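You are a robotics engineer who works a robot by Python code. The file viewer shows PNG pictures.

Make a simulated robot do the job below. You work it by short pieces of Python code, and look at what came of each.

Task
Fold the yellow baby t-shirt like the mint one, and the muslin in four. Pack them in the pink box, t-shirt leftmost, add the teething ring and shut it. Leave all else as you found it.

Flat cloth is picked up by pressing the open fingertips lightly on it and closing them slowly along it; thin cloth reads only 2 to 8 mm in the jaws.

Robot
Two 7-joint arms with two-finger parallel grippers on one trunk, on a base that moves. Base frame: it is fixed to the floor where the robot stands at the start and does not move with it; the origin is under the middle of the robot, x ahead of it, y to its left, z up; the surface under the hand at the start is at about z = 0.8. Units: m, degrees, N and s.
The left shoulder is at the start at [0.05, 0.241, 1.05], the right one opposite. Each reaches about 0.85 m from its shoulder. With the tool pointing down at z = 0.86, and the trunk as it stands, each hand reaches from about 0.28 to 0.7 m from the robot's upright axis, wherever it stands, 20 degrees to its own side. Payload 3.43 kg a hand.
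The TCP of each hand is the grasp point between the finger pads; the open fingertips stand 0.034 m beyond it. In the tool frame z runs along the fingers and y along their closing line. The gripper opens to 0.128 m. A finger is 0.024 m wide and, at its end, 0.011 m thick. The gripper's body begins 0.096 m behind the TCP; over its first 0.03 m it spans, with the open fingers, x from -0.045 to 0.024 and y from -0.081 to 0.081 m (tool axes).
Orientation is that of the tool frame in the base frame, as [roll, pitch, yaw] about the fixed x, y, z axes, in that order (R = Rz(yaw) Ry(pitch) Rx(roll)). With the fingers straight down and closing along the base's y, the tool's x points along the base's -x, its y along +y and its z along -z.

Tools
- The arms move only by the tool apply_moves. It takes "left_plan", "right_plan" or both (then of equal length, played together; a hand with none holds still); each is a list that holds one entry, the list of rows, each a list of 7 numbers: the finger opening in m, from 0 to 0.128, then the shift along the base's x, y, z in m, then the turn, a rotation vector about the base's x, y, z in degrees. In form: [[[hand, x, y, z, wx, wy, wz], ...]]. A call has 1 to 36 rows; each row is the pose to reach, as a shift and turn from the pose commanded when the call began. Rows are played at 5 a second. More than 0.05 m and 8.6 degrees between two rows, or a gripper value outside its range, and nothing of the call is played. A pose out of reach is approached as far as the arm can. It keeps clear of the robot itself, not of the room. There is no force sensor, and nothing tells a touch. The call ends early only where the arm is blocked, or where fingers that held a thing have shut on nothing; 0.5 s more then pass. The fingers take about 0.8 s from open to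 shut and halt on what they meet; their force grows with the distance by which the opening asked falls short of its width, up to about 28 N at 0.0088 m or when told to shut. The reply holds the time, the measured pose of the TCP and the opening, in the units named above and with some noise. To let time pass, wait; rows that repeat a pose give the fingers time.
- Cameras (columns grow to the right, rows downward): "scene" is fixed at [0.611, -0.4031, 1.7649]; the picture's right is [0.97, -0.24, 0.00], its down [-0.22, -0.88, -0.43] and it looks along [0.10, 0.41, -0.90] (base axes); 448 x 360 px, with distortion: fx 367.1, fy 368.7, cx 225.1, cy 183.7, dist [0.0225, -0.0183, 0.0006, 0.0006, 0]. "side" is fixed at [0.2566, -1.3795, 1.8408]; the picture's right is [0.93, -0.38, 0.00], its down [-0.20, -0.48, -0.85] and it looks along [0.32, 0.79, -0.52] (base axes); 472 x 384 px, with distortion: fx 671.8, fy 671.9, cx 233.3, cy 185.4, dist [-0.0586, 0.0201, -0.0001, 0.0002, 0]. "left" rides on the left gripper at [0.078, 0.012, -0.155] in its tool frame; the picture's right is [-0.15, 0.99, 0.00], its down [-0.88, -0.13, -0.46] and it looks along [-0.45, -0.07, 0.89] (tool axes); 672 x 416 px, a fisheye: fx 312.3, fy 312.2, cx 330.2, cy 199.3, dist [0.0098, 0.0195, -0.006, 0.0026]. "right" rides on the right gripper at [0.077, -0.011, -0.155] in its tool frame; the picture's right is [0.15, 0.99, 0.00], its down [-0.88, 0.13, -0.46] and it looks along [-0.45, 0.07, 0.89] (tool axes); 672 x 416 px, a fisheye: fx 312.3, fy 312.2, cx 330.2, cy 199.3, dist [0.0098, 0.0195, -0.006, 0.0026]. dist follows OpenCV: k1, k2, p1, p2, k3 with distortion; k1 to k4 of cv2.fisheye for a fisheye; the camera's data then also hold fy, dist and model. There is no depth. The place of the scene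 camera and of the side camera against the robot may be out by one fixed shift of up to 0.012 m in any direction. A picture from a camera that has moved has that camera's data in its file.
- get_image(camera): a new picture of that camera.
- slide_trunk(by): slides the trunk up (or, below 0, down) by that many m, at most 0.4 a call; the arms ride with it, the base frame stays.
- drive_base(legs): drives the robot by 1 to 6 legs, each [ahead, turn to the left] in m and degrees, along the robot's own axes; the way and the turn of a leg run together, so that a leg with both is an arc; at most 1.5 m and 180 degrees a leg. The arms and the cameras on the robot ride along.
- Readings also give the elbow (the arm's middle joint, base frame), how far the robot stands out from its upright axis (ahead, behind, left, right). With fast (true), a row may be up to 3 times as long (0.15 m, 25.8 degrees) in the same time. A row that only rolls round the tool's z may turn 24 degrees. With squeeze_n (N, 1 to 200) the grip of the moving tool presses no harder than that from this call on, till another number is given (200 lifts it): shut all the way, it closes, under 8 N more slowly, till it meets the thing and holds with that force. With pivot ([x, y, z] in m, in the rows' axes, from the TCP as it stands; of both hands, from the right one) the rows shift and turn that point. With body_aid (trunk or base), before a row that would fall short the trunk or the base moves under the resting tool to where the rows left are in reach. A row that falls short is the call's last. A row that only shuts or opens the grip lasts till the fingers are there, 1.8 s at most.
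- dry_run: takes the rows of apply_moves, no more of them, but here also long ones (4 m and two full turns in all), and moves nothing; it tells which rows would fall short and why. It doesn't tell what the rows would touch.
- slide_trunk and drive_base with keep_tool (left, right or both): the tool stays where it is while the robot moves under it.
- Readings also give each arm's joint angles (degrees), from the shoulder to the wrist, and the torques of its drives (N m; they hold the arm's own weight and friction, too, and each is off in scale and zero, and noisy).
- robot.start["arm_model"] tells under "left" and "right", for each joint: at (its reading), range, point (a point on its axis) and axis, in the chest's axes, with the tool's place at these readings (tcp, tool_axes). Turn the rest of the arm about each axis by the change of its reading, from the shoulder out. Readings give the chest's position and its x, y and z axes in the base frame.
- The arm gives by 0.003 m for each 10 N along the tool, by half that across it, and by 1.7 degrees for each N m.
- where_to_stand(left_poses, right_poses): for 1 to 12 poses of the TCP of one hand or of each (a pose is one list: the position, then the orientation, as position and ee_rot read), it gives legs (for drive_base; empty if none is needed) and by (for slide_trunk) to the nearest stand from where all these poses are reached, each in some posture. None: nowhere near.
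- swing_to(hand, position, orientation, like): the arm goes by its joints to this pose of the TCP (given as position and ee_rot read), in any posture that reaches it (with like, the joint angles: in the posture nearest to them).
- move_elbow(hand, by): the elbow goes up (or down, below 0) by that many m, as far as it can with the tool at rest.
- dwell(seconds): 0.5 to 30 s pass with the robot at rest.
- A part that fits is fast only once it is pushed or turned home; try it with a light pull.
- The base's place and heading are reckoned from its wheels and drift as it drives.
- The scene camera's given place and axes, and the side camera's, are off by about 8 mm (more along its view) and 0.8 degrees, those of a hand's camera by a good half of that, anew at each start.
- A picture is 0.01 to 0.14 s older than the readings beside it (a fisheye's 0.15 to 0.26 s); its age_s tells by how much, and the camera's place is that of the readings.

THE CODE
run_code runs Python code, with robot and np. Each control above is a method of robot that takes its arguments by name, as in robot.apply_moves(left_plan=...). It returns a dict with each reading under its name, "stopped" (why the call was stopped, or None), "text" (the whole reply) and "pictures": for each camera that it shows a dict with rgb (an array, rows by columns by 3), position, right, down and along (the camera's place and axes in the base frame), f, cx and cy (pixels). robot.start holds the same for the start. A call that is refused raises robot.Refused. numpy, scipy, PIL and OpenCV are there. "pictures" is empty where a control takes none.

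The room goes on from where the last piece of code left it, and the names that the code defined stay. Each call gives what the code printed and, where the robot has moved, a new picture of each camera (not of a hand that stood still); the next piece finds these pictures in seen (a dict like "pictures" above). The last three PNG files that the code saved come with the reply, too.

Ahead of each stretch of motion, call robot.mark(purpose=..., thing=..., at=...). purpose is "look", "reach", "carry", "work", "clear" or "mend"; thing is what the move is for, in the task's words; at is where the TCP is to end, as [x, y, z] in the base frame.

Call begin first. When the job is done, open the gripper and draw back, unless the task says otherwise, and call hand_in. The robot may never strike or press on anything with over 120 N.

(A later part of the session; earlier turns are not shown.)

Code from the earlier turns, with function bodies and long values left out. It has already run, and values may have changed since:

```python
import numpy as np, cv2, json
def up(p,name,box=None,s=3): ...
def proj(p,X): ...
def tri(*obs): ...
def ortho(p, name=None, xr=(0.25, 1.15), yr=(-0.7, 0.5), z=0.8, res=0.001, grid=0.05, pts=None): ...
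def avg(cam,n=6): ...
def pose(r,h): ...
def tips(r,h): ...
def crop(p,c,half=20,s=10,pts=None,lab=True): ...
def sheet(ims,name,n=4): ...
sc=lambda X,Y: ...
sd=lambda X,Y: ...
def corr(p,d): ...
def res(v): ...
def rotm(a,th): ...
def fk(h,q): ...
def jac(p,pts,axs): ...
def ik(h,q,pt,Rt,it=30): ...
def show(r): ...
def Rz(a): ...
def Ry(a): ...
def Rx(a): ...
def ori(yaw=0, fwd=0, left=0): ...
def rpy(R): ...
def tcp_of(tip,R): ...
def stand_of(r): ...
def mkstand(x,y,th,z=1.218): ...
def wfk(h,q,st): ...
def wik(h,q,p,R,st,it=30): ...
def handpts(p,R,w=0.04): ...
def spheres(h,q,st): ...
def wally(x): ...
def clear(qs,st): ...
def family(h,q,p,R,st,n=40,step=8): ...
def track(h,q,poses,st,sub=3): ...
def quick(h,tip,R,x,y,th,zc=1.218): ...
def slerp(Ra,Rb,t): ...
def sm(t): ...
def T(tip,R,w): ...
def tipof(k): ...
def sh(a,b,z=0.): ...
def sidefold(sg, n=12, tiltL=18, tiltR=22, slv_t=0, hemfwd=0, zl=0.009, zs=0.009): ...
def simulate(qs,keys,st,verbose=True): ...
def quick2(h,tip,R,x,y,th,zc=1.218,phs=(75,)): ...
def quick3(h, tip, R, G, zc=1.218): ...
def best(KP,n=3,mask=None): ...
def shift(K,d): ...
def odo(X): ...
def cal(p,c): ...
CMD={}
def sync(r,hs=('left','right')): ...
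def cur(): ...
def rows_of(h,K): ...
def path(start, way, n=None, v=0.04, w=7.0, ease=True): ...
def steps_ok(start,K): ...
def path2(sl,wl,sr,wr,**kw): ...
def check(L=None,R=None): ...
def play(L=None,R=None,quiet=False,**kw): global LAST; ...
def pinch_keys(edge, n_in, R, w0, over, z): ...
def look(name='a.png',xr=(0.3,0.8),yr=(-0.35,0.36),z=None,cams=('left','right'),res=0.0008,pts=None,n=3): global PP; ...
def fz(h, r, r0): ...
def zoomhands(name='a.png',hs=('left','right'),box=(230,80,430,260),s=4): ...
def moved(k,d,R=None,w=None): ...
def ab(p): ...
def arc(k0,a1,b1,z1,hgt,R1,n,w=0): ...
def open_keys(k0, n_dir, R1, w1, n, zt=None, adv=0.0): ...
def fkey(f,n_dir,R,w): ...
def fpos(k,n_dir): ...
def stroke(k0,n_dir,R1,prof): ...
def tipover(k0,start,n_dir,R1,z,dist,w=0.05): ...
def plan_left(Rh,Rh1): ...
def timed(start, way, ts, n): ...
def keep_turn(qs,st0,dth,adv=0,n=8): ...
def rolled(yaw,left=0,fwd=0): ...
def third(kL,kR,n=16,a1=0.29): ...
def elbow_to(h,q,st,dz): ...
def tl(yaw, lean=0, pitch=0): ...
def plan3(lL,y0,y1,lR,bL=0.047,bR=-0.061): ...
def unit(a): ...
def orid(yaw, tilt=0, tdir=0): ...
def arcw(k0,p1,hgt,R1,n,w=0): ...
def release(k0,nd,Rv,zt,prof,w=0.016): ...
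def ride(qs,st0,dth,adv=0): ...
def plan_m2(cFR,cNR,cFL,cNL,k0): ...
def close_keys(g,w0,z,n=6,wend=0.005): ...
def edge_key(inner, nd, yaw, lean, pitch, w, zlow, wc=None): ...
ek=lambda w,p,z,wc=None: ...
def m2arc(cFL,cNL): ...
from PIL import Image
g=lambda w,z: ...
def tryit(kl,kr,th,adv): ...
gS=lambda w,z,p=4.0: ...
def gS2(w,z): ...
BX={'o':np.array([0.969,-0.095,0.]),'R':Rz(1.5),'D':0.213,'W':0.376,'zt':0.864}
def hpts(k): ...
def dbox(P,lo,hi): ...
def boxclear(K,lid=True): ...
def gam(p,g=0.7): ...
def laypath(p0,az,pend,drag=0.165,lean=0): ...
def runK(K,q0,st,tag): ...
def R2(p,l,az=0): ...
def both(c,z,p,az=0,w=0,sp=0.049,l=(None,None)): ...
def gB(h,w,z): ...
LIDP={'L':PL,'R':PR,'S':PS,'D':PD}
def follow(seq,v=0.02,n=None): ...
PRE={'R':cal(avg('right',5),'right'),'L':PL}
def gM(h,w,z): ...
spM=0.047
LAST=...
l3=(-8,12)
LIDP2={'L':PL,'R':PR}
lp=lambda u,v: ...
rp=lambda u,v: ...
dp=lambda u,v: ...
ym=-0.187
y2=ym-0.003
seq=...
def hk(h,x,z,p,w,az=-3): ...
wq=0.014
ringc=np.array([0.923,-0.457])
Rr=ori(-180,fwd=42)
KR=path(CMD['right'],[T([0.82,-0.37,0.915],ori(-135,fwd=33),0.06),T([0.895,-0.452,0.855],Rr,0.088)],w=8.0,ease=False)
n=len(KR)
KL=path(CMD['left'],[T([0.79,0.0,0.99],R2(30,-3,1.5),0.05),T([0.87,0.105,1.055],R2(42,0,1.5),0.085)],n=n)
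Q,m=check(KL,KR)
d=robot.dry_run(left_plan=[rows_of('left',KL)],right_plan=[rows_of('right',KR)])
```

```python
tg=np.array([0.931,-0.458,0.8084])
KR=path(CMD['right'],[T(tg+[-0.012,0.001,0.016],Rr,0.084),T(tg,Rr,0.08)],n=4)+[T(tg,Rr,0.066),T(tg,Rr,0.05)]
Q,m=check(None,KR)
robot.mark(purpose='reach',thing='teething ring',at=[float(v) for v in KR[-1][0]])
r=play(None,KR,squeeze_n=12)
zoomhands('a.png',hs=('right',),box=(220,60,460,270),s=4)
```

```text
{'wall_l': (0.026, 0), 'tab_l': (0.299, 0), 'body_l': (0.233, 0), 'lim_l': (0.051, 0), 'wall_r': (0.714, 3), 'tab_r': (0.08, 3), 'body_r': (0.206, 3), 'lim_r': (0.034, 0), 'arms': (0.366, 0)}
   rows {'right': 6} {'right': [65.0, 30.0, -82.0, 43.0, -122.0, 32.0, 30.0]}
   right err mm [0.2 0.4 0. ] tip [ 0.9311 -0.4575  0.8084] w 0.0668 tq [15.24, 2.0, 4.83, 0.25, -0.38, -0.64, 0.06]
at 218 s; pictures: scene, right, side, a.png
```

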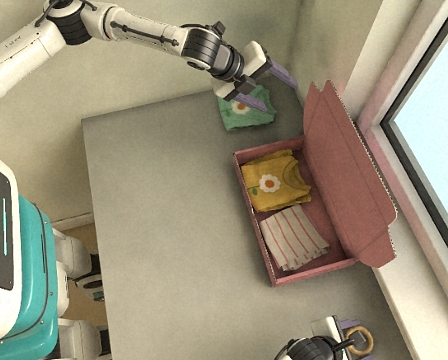

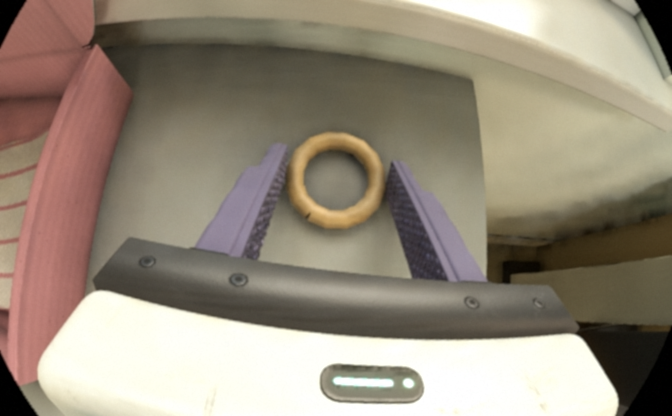

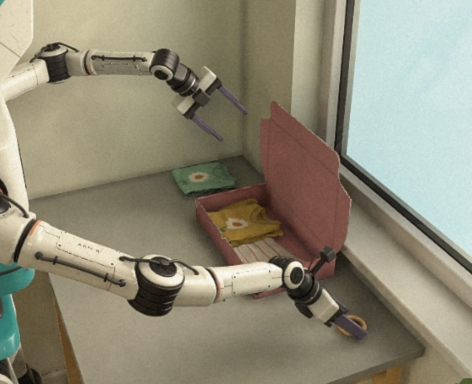

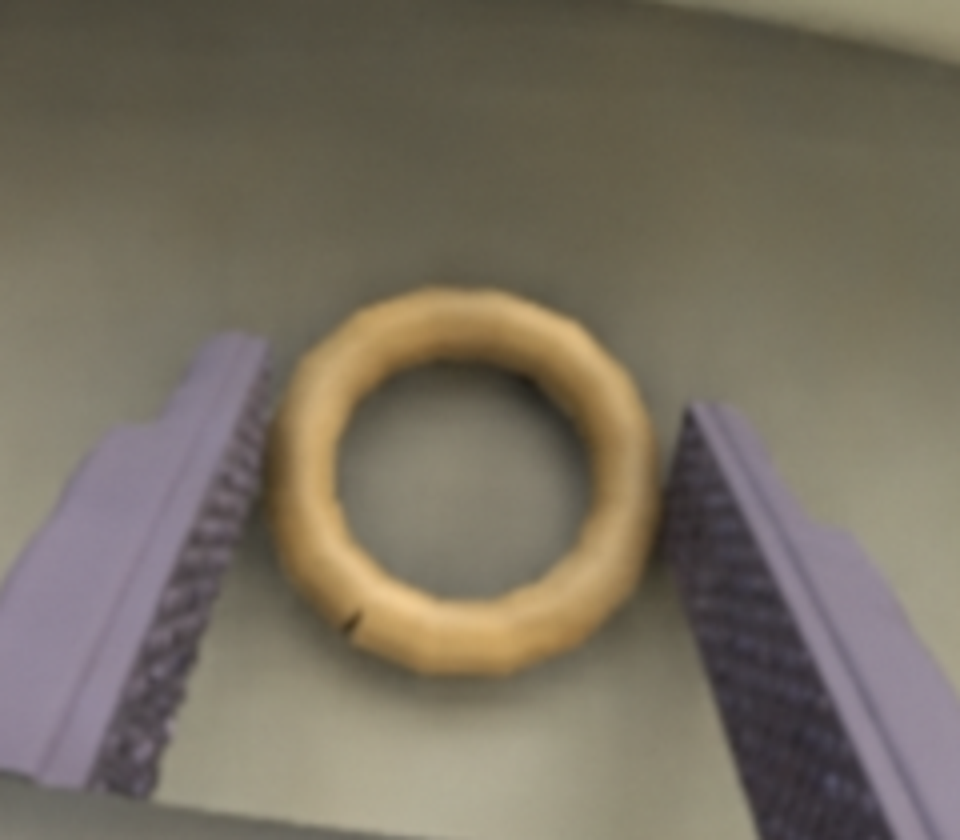

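```python
wr=0.05
KR=path(CMD['right'],[T(tg+[-0.004,0.002,0.03],Rr,wr),T([0.905,-0.42,0.895],Rr,wr),T([0.875,-0.30,0.918],Rr,wr),T([0.868,-0.195,0.89],Rr,wr),T([0.872,-0.176,0.84],Rr,wr)],v=0.032)
Q,m=check(None,KR); print(boxclear([(k[0],k[1],0.067) for k in KR]))
d=robot.dry_run(right_plan=[rows_of('right',KR)]); print(d['text'][:300])
if 'every row' in d['text']:
    robot.mark(purpose='carry',thing='teething ring',at=[float(v) for v in KR[-1][0]])
    r=play(None,KR)
    PR=cal(avg('right',6),'right'); PD=cal(avg('side',8),'side'); PS=cal(avg('scene',8),'scene'); LIDP3={'R':PR}
    up(gam(PD),'a.png',box=(210,190,350,310),s=7)
```

```text
{'wall_l': (0.026, 0), 'tab_l': (0.299, 0), 'body_l': (0.233, 0), 'lim_l': (0.051, 0), 'wall_r': (0.463, 13), 'tab_r': (0.099, 0), 'body_r': (0.157, 13), 'lim_r': (0.015, 13), 'arms': (0.205, 11)}
   rows {'right': 14} {'right': [67.0, 7.0, -86.0, 58.0, -149.0, 58.0, 69.0]}
{'front': (0.0413, 13), 'left': (0.1775, 13), 'right': (0.0349, 9), 'back': (0.0844, 13), 'floor': (0.0177, 0), 'lid': (0.0686, 4)}
every row is in reach
   right err mm [-0.5  0.6 -0.5] tip [ 0.8715 -0.1753  0.8396] w 0.0668 tq [15.14, -0.91, 5.27, 1.26, -0.76, -0.16, 0.12]
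at 221 s; pictures: scene, right, side, a.png
```

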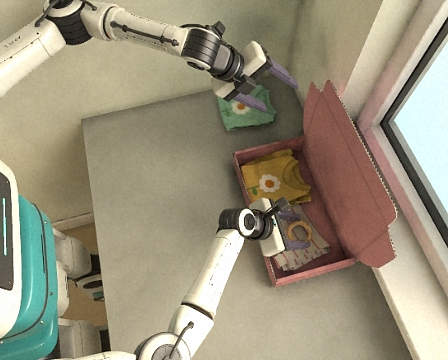

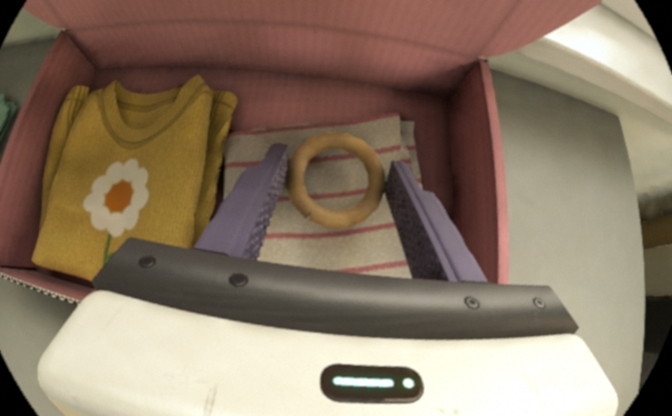

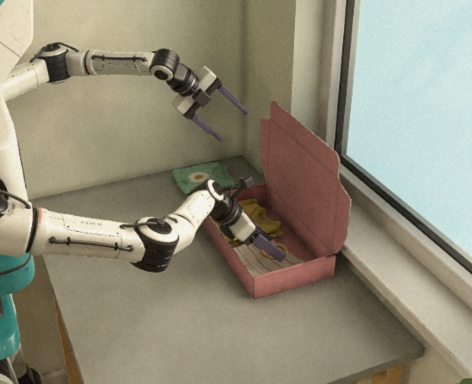

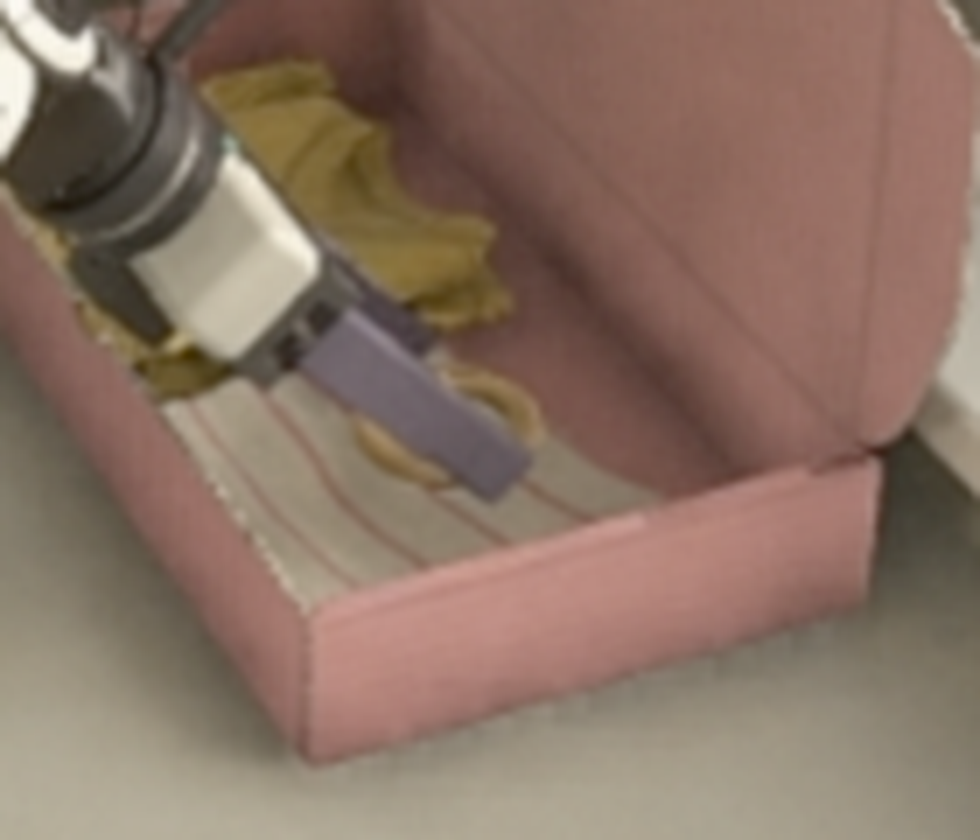

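```python
import cv2
def plane(p,o,u,v,ur,vr,res=0.0005,grid=0.02,name=''):
    U=np.arange(ur[0],ur[1],res*np.sign(ur[1]-ur[0])); V=np.arange(vr[0],vr[1],res*np.sign(vr[1]-vr[0]))
    X=(np.array(o)+U[None,:,None]*np.array(u)+V[:,None,None]*np.array(v)).reshape(-1,3)
    uv=np.array(proj(p,X),np.float32).reshape(len(V),len(U),2)
    im=cv2.remap(np.ascontiguousarray(p['rgb']),uv[...,0],uv[...,1],cv2.INTER_CUBIC).copy(); ov=im.copy()
    for g in np.arange(-1,1.5,grid):
        i=int(round(abs(g-ur[0])/res)); j=int(round(abs(g-vr[0])/res))
        if min(ur)<=g<=max(ur): cv2.line(ov,(i,0),(i,len(V)),(0,0,255),1); cv2.putText(im,'%.0f'%(g*1000),(i+1,10),0,0.33,(0,0,120),1); cv2.putText(ov,'%.0f'%(g*1000),(i+1,10),0,0.33,(0,0,120),1)
        if min(vr)<=g<=max(vr): cv2.line(ov,(0,j),(len(U),j),(0,0,255),1); cv2.putText(im,'%.0f'%(g*1000),(0,j-2),0,0.33,(0,0,120),1); cv2.putText(ov,'%.0f'%(g*1000),(0,j-2),0,0.33,(0,0,120),1)
    return cv2.addWeighted(im,0.8,ov,0.2,0)
PL=cal(avg('left',8),'left')
H0=np.array([*BX['o'][:2],0.864]); by=BX['R'][:,1]; bx=BX['R'][:,0]; ez=np.array([0,0,1.])
def con(p):
    q=dict(p); a=p['rgb'].astype(float); q['rgb']=np.clip((a-40)*2.0,0,255).astype('uint8'); return q
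sheet([plane(con(P_),H0,by,ez,(0.26,0.12),(0.28,-0.03),0.0004) for P_ in(PL,LIDP['L'],PS,PD)],'a.png',4)
sheet([plane(con(P_),H0,by,ez,(-0.12,-0.26),(0.28,-0.03),0.0004) for P_ in(PRE['R'],LIDP2['R'],PS,PD)],'b.png',4)
```

```text
at 221 s; pictures: a.png, b.png
```

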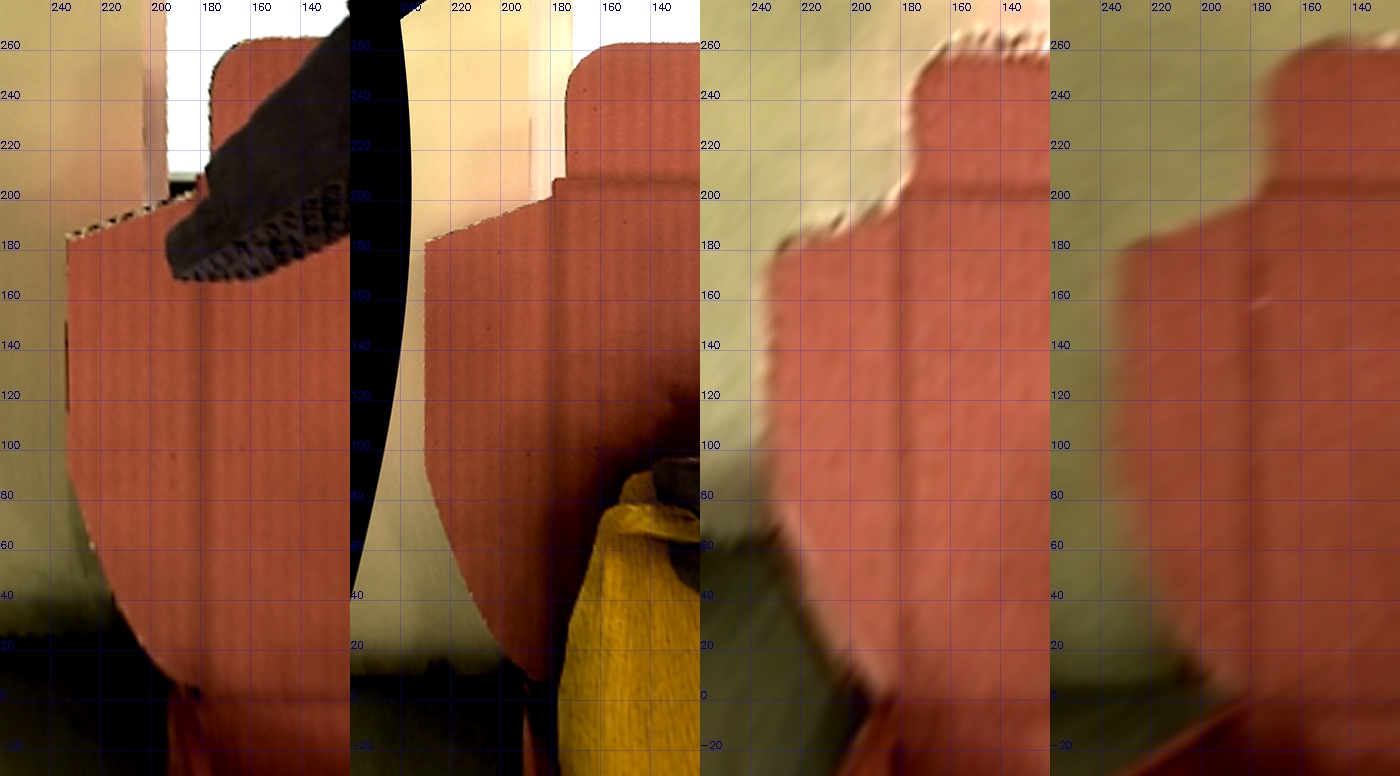

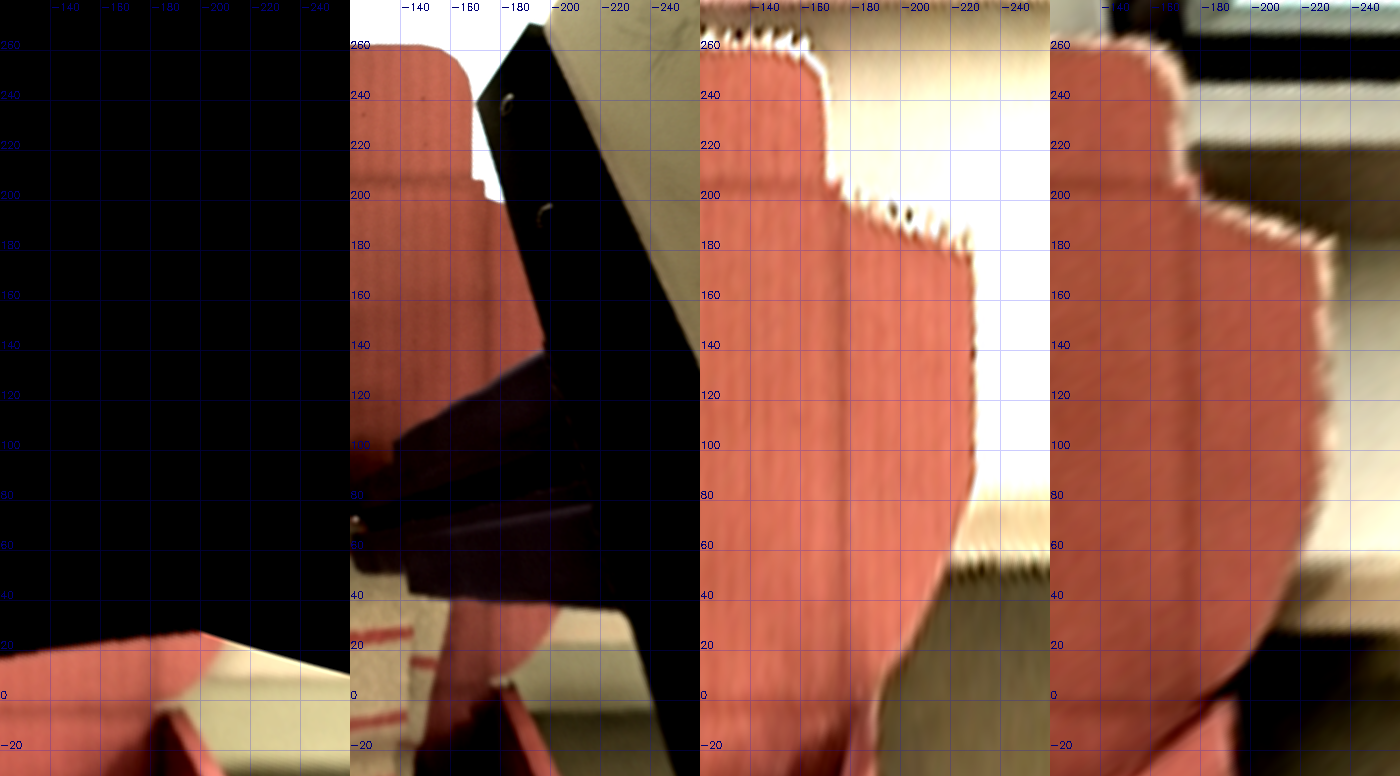

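```python
LID={'H':np.array([*BX['o'][:2],0.8645])+0.0015*by+0.0015*bx,'hw':0.1765,'L':0.2065,'fl':0.056,'az':1.5}
SG={'left':1,'right':-1}
def eL(th): return -np.cos(np.radians(th))*bx+np.sin(np.radians(th))*ez
def nL(th): return np.sin(np.radians(th))*bx+np.cos(np.radians(th))*ez
def hook(h,th,p,w,gap,dep,dg=0.034):
    # the far pad passes `gap` behind the flap's top edge, its tip `dep` beyond that edge
    R=R2(p,0,LID['az']); zt_=R[:,2]; npad=np.cos(np.radians(p))*bx+np.sin(np.radians(p))*ez
    E=LID['H']+0.1945*eL(th)+0.0015*nL(th)+SG[h]*(LID['hw']+dg)*by
    return T(E+gap*npad+dep*zt_-npad*w/2,R,w)
tr=np.array([0.872,-0.176,0.8185])
KR=[T(tr+[0,0,0.011],Rr,wr),T(tr+[0,0,0.003],Rr,wr),T(tr,Rr,wr),T(tr,Rr,0.078),T(tr+[-0.001,0,0.002],Rr,0.08)]
pre=hook('right',90,41,0.088,0.007,-0.035)
KR+=path(KR[-1],[T(tr+[-0.012,0,0.03],Rr,0.08),T([0.845,-0.21,0.92],ori(-160,fwd=42),0.082),T([0.868,-0.285,1.02],ori(-115,fwd=42),0.086),pre],v=0.035,w=8)
n=len(KR); preL=hook('left',90,41,0.088,0.007,-0.035)
KL=[CMD['left']]*(n-6)+path(CMD['left'],[preL],n=6)
Q,m=check(KL,KR); print(boxclear(KL),boxclear(KR)); print(tipof(preL).round(3),tipof(pre).round(3))
d=robot.dry_run(left_plan=[rows_of('left',KL)],right_plan=[rows_of('right',KR)]); print(d['text'][:300])
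if 'every row' in d['text'] and m['wall_l'][0]>0.018:
    robot.mark(purpose='carry',thing='teething ring',at=[float(v) for v in KR[2][0]])
    r=play(KL[:5],KR[:5])
    robot.mark(purpose='reach',thing='pink box',at=[float(v) for v in KR[-1][0]])
    r=play(KL[5:],KR[5:])
    PL=cal(avg('left',6),'left'); PR=cal(avg('right',6),'right'); PS=cal(avg('scene',8),'scene'); PD=cal(avg('side',8),'side')
    sheet([plane(con(PL),H0,by,ez,(0.26,0.12),(0.28,-0.03),0.0004),plane(con(PR),H0,by,ez,(-0.12,-0.26),(0.28,-0.03),0.0004)],'a.png',2)
    up(gam(PS),'b.png',box=(225,120,375,300),s=6)
```

```text
{'wall_l': (0.026, 0), 'tab_l': (0.3, 0), 'body_l': (0.22, 18), 'lim_l': (0.051, 0), 'wall_r': (0.463, 5), 'tab_r': (0.09, 2), 'body_r': (0.152, 2), 'lim_r': (0.014, 4), 'arms': (0.204, 7)}
   rows {'left': 19, 'right': 19} {'left': [91.0, 31.0, -85.0, 63.0, 65.0, -62.0, -53.0], 'right': [96.0, 25.0, -94.0, 63.0, -112.0, 60.0, -44.0]}
{'front': (0.1738, 0), 'left': (0.1553, 12), 'right': (0.4017, 12), 'back': (0.1832, 18), 'floor': (0.2172, 0), 'lid': (0.0034, 18)} {'front': (0.02, 2), 'left': (0.1721, 3), 'right': (0.041, 2), 'back': (0.0843, 3), 'floor': (0.0085, 3), 'lid': (0.0034, 18)}
[0.914 0.113 1.061] [ 0.925 -0.308  1.061]
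every row is in reach
   left err mm [ 0.2  0.7 -0.3] tip [0.8702 0.1057 1.0547] w 0.0848 tq [16.26, -0.13, 5.91, -0.48, -0.43, 0.51, -0.02]
   right err mm [-0.   1.   0.3] tip [ 0.8709 -0.1749  0.8208] w 0.0808 tq [15.08, -1.38, 5.02, 0.37, -0.76, -0.21, 0.09]
   left err mm [-0.6  0.8 -0. ] tip [0.9135 0.1134 1.0612] w 0.0877 tq [17.69, 0.15, 5.06, 0.32, -0.41, 0.66, 0.03]
   right err mm [ 0.1  0.6 -0.3] tip [ 0.9252 -0.3075  1.0609] w 0.0868 tq [15.98, 0.52, 6.35, -1.24, -0.72, -0.56, 0.13]
at 226 s; pictures: scene, right, left, side, a.png, b.png
```

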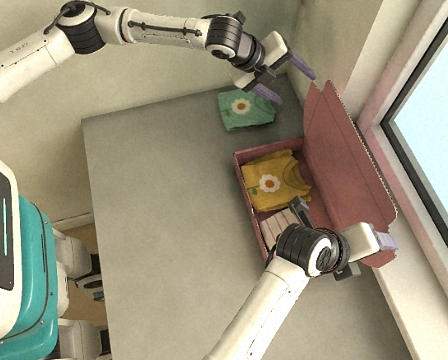

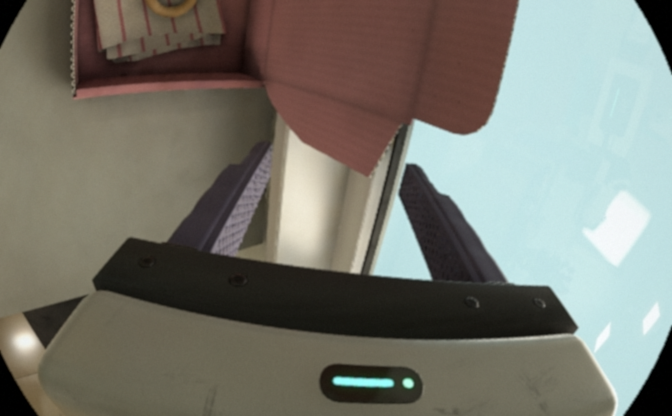

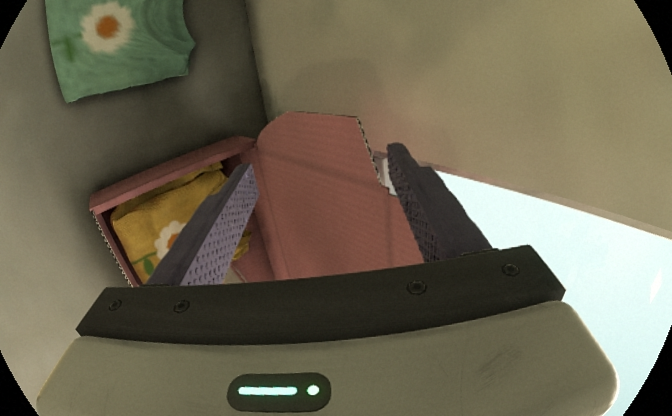

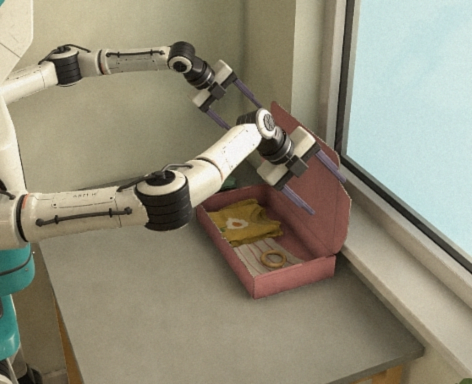

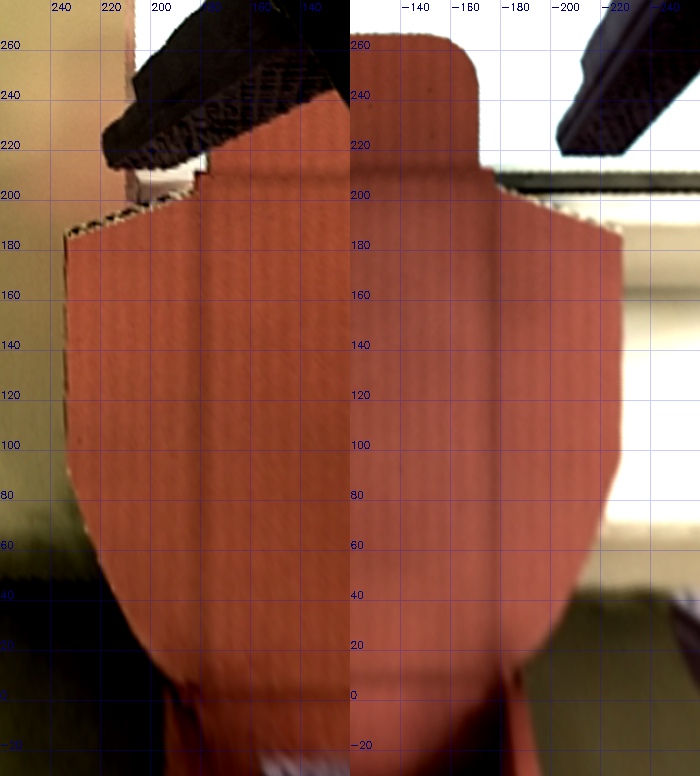

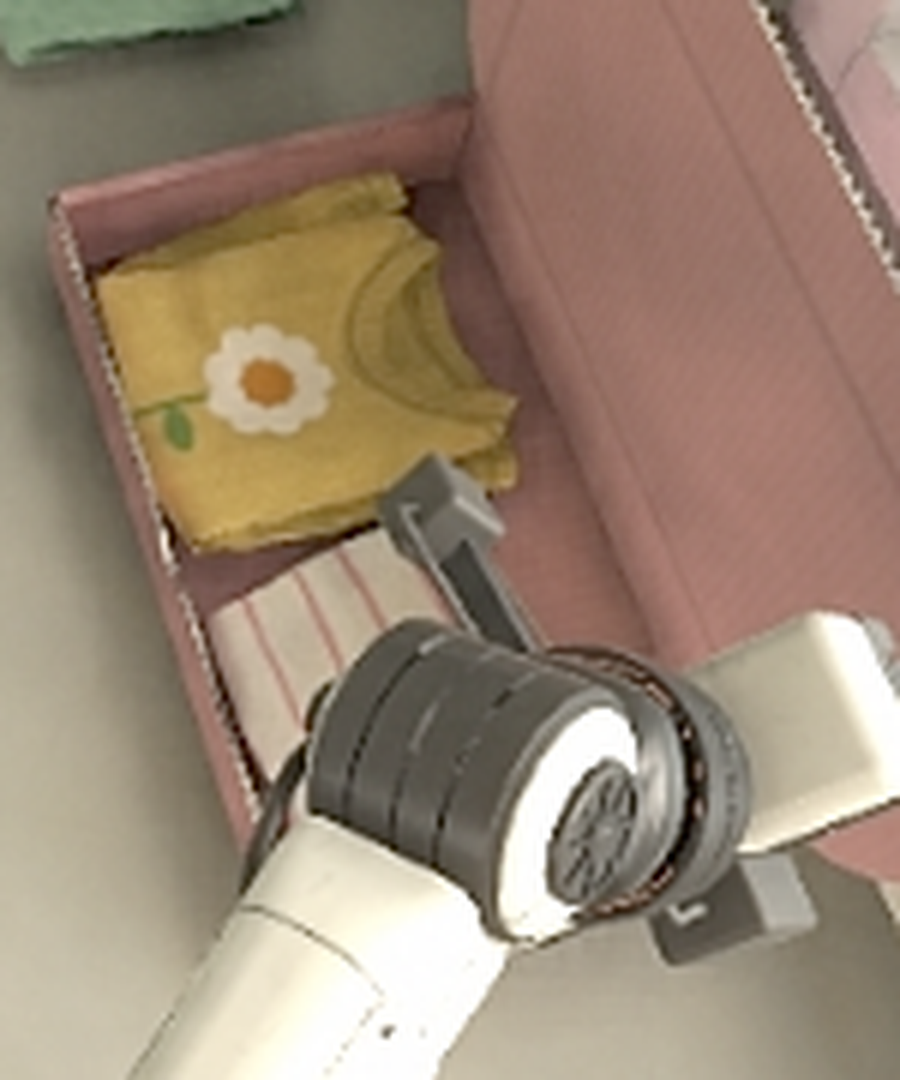

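```python
def pl(p,u,v): return (p,proj(p,H0+by*u/1000+ez*v/1000)[0])
loc=lambda X:((np.array(X)-H0)@np.c_[bx,by,ez]*1000).round(1)
PSo=PS; 
# readings (mm in the assumed plane) from the two sheets
print('R lid corner  now/earlier right cam',loc(tri(pl(PR,-176.5,212.5),pl(LIDP2['R'],-173.5,208))[0]),tri(pl(PR,-176.5,212.5),pl(LIDP2['R'],-173.5,208))[1])
print('R front-flap top',loc(tri(pl(PR,-150,266.5),pl(LIDP2['R'],-147,262.5))[0]))
print('R flap corner right cam/side',loc(tri(pl(PR,-228.5,186.5),pl(PD,-228,181))[0]),tri(pl(PR,-228.5,186.5),pl(PD,-228,181))[1])
print('R flap corner right cam/scene',loc(tri(pl(PR,-228.5,186.5),pl(PS,-229,180))[0]),tri(pl(PR,-228.5,186.5),pl(PS,-229,180))[1])
print('L flap corner left cam/side',loc(tri(pl(PL,233,185),pl(PD,231,180))[0]),tri(pl(PL,233,185),pl(PD,231,180))[1])
print('L flap corner left now/earlier',loc(tri(pl(PL,233,185),pl(LIDP['L'],230,183))[0]),tri(pl(PL,233,185),pl(LIDP['L'],230,183))[1])
print('L lid corner left now/earlier',loc(tri(pl(PL,181.5,211.5),pl(LIDP['L'],179,208.5))[0]))
sheet([ortho(gam(P_),None,xr=(0.73,1.01),yr=yr,z=0.864,res=0.0004,grid=0.02) for P_,yr in((PL,(0.02,0.16)),(PR,(-0.34,-0.20)),(LIDP3['R'],(-0.34,-0.20)),(LIDP3['R'],(0.02,0.16)))],'a.png',4)
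```

```text
R lid corner  now/earlier right cam [   7.  -177.   208.4] [0.0009, 0.0009]
R front-flap top [   6.4 -149.5  264.6]
R flap corner right cam/side [ 1.000e-01 -2.295e+02  1.838e+02] [0.002, 0.002]
R flap corner right cam/scene [  -2.3 -228.8  187. ] [0.0015, 0.0015]
L flap corner left cam/side [  1.8 231.9 180.7] [0.0017, 0.0017]
L flap corner left now/earlier [  3.7 231.  181.7] [0.0009, 0.0009]
L lid corner left now/earlier [  4.3 178.3 208. ]
at 226 s; pictures: a.png
```

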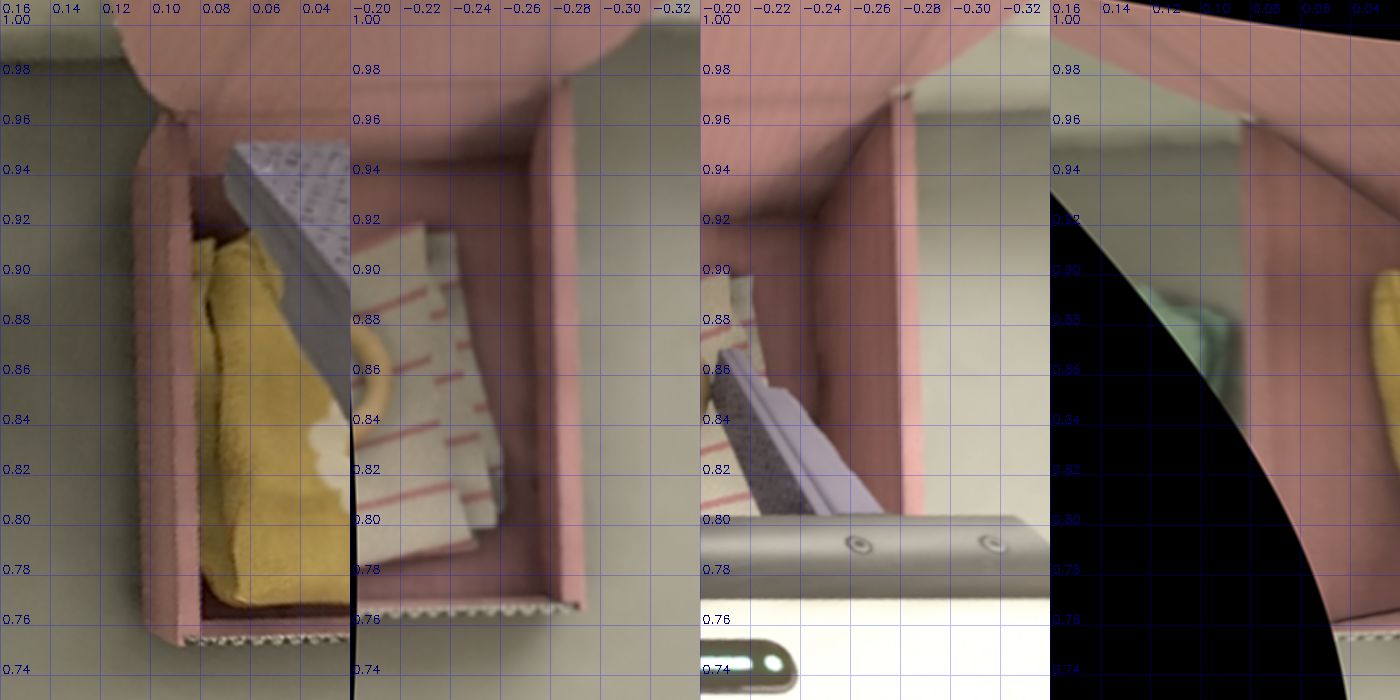

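```python
LID['H']=np.array([*BX['o'][:2],0.8645])+0.001*by+0.0035*bx; LID['hw']=0.177
def grip(h,th,ph,w,sg=0.158,dg=0.034):
    e,n_=eL(th),nL(th); f=SG[h]*by*np.cos(np.radians(ph))-n_*np.sin(np.radians(ph))
    return T(LID['H']+sg*e+SG[h]*LID['hw']*by+dg*f,rotm(e,np.radians(SG[h]*ph))@R2(90-th,0,LID['az']),w)
KK={}
for h in('left','right'):
    K=[hook(h,90,41,0.088,0.007,d_) for d_ in(-0.018,0.002,0.018,0.026)]
    for th,p,w,gap,dep in[(88,40.5,0.085,0.002,0.027),(84,39,0.076,0,0.029),(79,37,0.063,0,0.031),(74,34.5,0.049,0,0.033),(69.5,32,0.036,0,0.0345),(65.5,30,0.024,0,0.0355),(63,28.5,0.014,0.001,0.0365)]:
        K.append(hook(h,th,p,w,gap,dep))
    K+=[grip(h,62,0,0.008)]*2
    # the jaws lag the arm a little: ask for each opening half a row early
    K=[(k[0],k[1],(k[2]+K[min(i+1,len(K)-1)][2])/2) for i,k in enumerate(K)]
    KK[h]=K
Q,m=check(KK['left'],KK['right']); print(Q['left'][:,3].round(0),Q['right'][:,3].round(0)); print([tipof(k).round(3).tolist() for k in KK['left']])
print('furthest x',max(hpts(k)[:,0].max() for k in KK['left']).round(3),max(hpts(k)[:,0].max() for k in KK['right']).round(3))
d=robot.dry_run(left_plan=[rows_of('left',KK['left'])],right_plan=[rows_of('right',KK['right'])]); print(d['text'][:300])
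if 'every row' in d['text'] and m['wall_l'][0]>0.018:
    robot.mark(purpose='work',thing='pink box',at=[float(v) for v in KK['right'][-1][0]])
    r=play(KK['left'],KK['right'],squeeze_n=8)
    zoomhands('a.png',box=(200,20,480,280),s=3)
    up(gam(avg('side',6)),'b.png',box=(180,70,380,310),s=4.5)
```

```text
{'wall_l': (0.074, 0), 'tab_l': (0.261, 4), 'body_l': (0.202, 3), 'lim_l': (0.042, 3), 'wall_r': (0.582, 3), 'tab_r': (0.261, 4), 'body_r': (0.192, 3), 'lim_r': (0.039, 3), 'arms': (0.271, 11)}
   rows {'left': 13, 'right': 13} {'left': [89.0, 25.0, -84.0, 51.0, 73.0, -69.0, -62.0], 'right': [93.0, 20.0, -93.0, 52.0, -103.0, 67.0, -54.0]}
[58. 52. 47. 44. 48. 51. 53. 54. 54. 54. 53. 51. 51.] [58. 53. 47. 44. 48. 52. 54. 55. 55. 55. 53. 52. 52.]
[[0.927, 0.113, 1.048], [0.94, 0.113, 1.033], [0.951, 0.114, 1.021], [0.956, 0.114, 1.015], [0.947, 0.114, 1.012], [0.935, 0.113, 1.012], [0.923, 0.113, 1.012], [0.912, 0.113, 1.011], [0.902, 0.112, 1.008], [0.894, 0.112, 1.005], [0.891, 0.112, 1.004], [0.891, 0.112, 1.004], [0.891, 0.112, 1.004]]
furthest x 0.997 1.008
every row is in reach
   left err mm [ 0.3  0.8 -0.1] tip [0.8915 0.1128 1.0039] w 0.0589 tq [17.23, -0.89, 3.95, 0.2, 0.06, 0.05, 0.0]
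   right err mm [0.1 1.  0.1] tip [ 0.9026 -0.3087  1.0041] w 0.0578 tq [14.96, 0.67, 5.12, -1.11, -0.39, -0.18, 0.12]
at 231 s; pictures: scene, right, left, side, a.png, b.png
```

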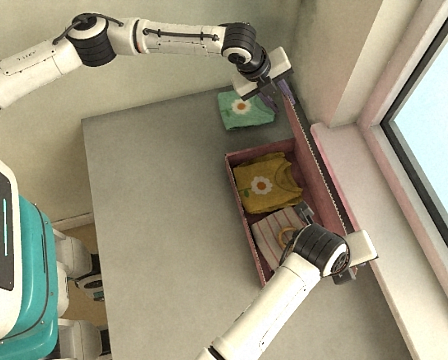

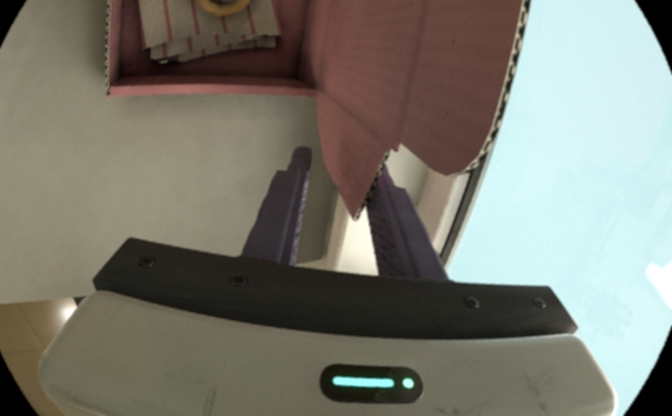

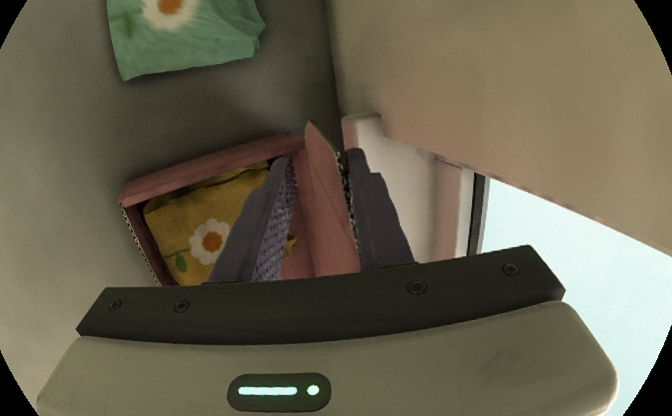

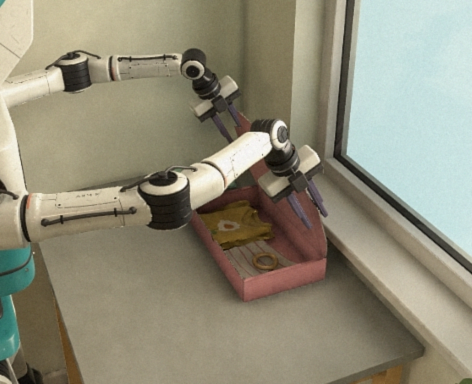

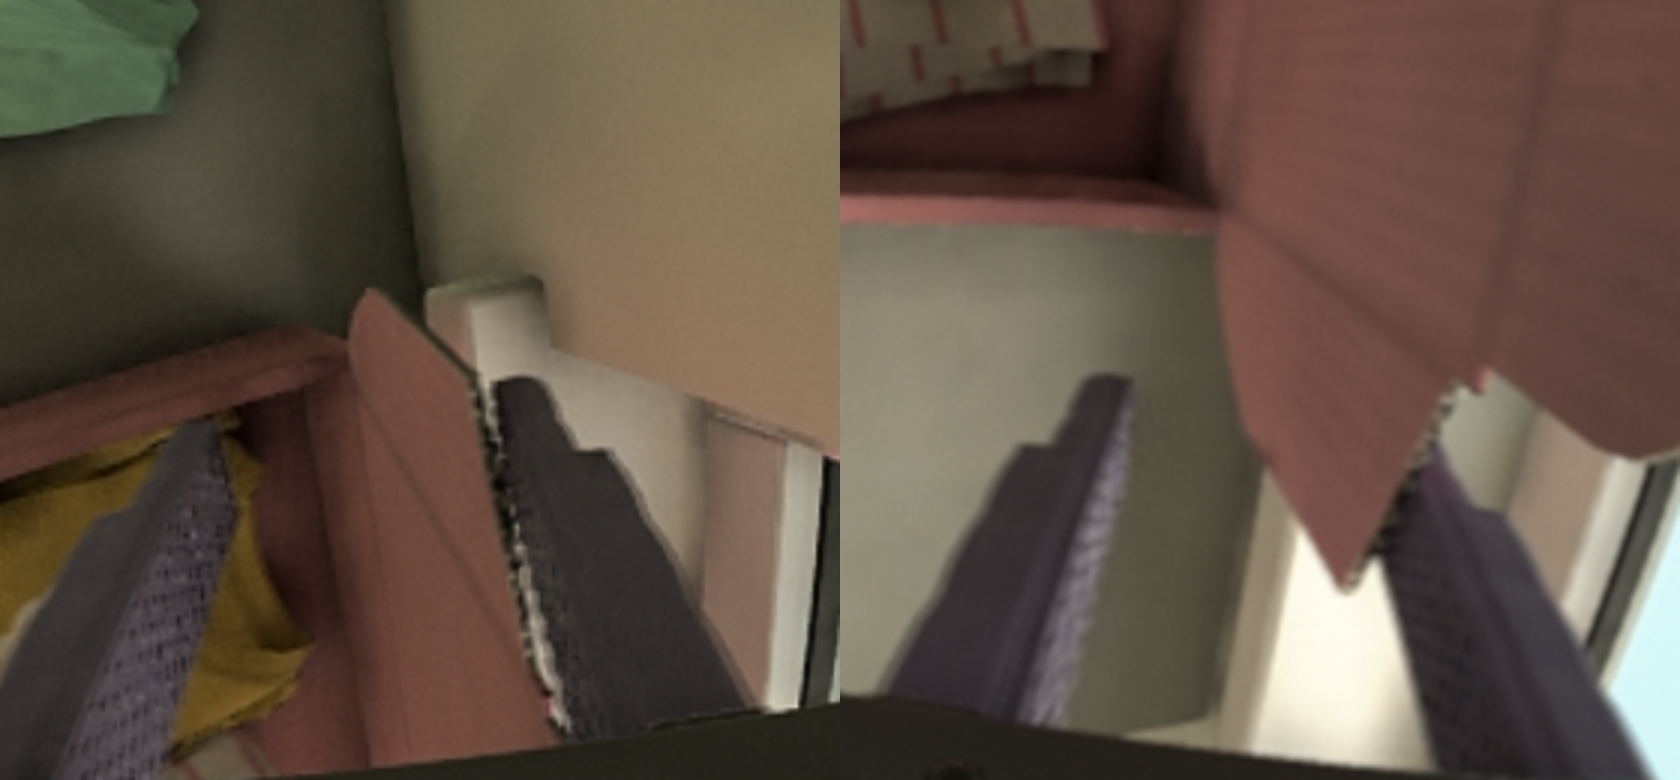

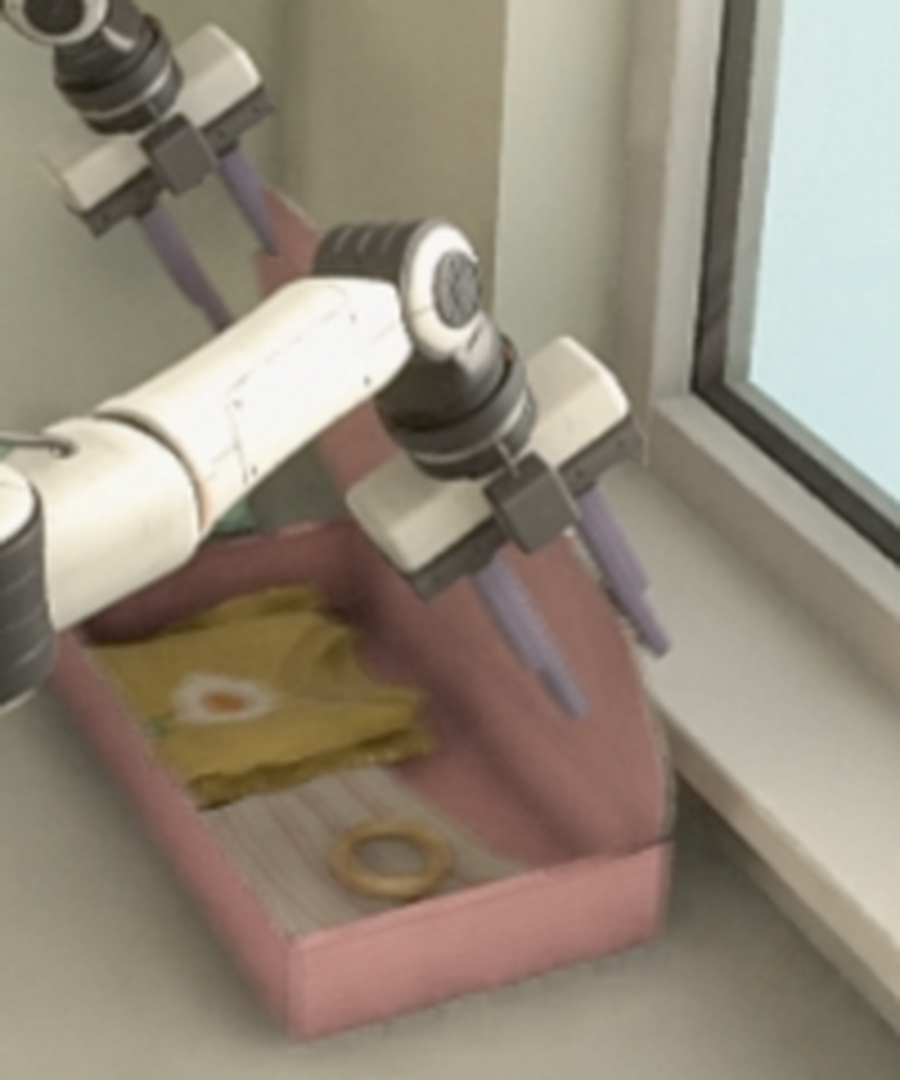

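```python
print(LAST['text'][:900])
g=robot.get_image(camera='left'); print({k:v for k,v in g.items() if 'gripper' in k or k=='time'})
PL=cal(avg('left',6),'left'); PR=cal(avg('right',6),'right'); PS=cal(avg('scene',8),'scene'); PD=cal(avg('side',8),'side')
sheet([ortho(gam(P_),None,xr=(0.70,1.01),yr=yr,z=0.864,res=0.0004,grid=0.02) for P_,yr in((PL,(0.0,0.16)),(PR,(-0.34,-0.18)),(PD,(-0.34,-0.18)))],'a.png',3)
sheet([ortho(gam(PS),None,xr=(0.70,1.01),yr=(-0.34,0.16),z=0.864,res=0.0005,grid=0.02)],'b.png',1)
sheet([np.array(Image.fromarray(gam(p)['rgb']).resize((1344,832),Image.LANCZOS)) for p in(PL,PR)],'c.png',1)
```

```text
time: 229.4
left_position: [0.8756, 0.1125, 1.0339]
left_ee_rot: [152.1, 0.3, 91.7]
left_gripper_width: 0.0589
left_joint angles: [89.7, 24.8, -84.8, 51.0, 74.2, -68.6, -62.3]
left_joint torques: [17.23, -0.89, 3.95, 0.2, 0.06, 0.05, 0.0]
left_elbow: [0.484, 0.214, 1.224]
right_position: [0.8865, -0.3092, 1.0341]
right_ee_rot: [151.8, -0.1, 91.5]
right_gripper_width: 0.0578
right_joint angles: [93.0, 19.7, -92.6, 52.0, -102.8, 67.0, -53.9]
right_joint torques: [14.96, 0.67, 5.12, -1.11, -0.39, -0.18, 0.12]
right_elbow: [0.516, -0.465, 1.238]
left joints allow a turn about the tool's z of: [110.0, -240.0]
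right joints allow a turn about the tool's z of: [230.0, -110.0]
trunk travel left (down, up): [-0.396, 0.005]
robot x, y, heading: [0.1554, -0.1503, 2.2]
stands out: [0.78, 0.28, 0.42, 0.39]
chest position: [0.1565, -0.1511, 1.2236]
chest axes: [[0.9994, 0.0355, 0.0001], [-0.0355, 0.999
{}
at 233 s; pictures: a.png, b.png, c.png
```

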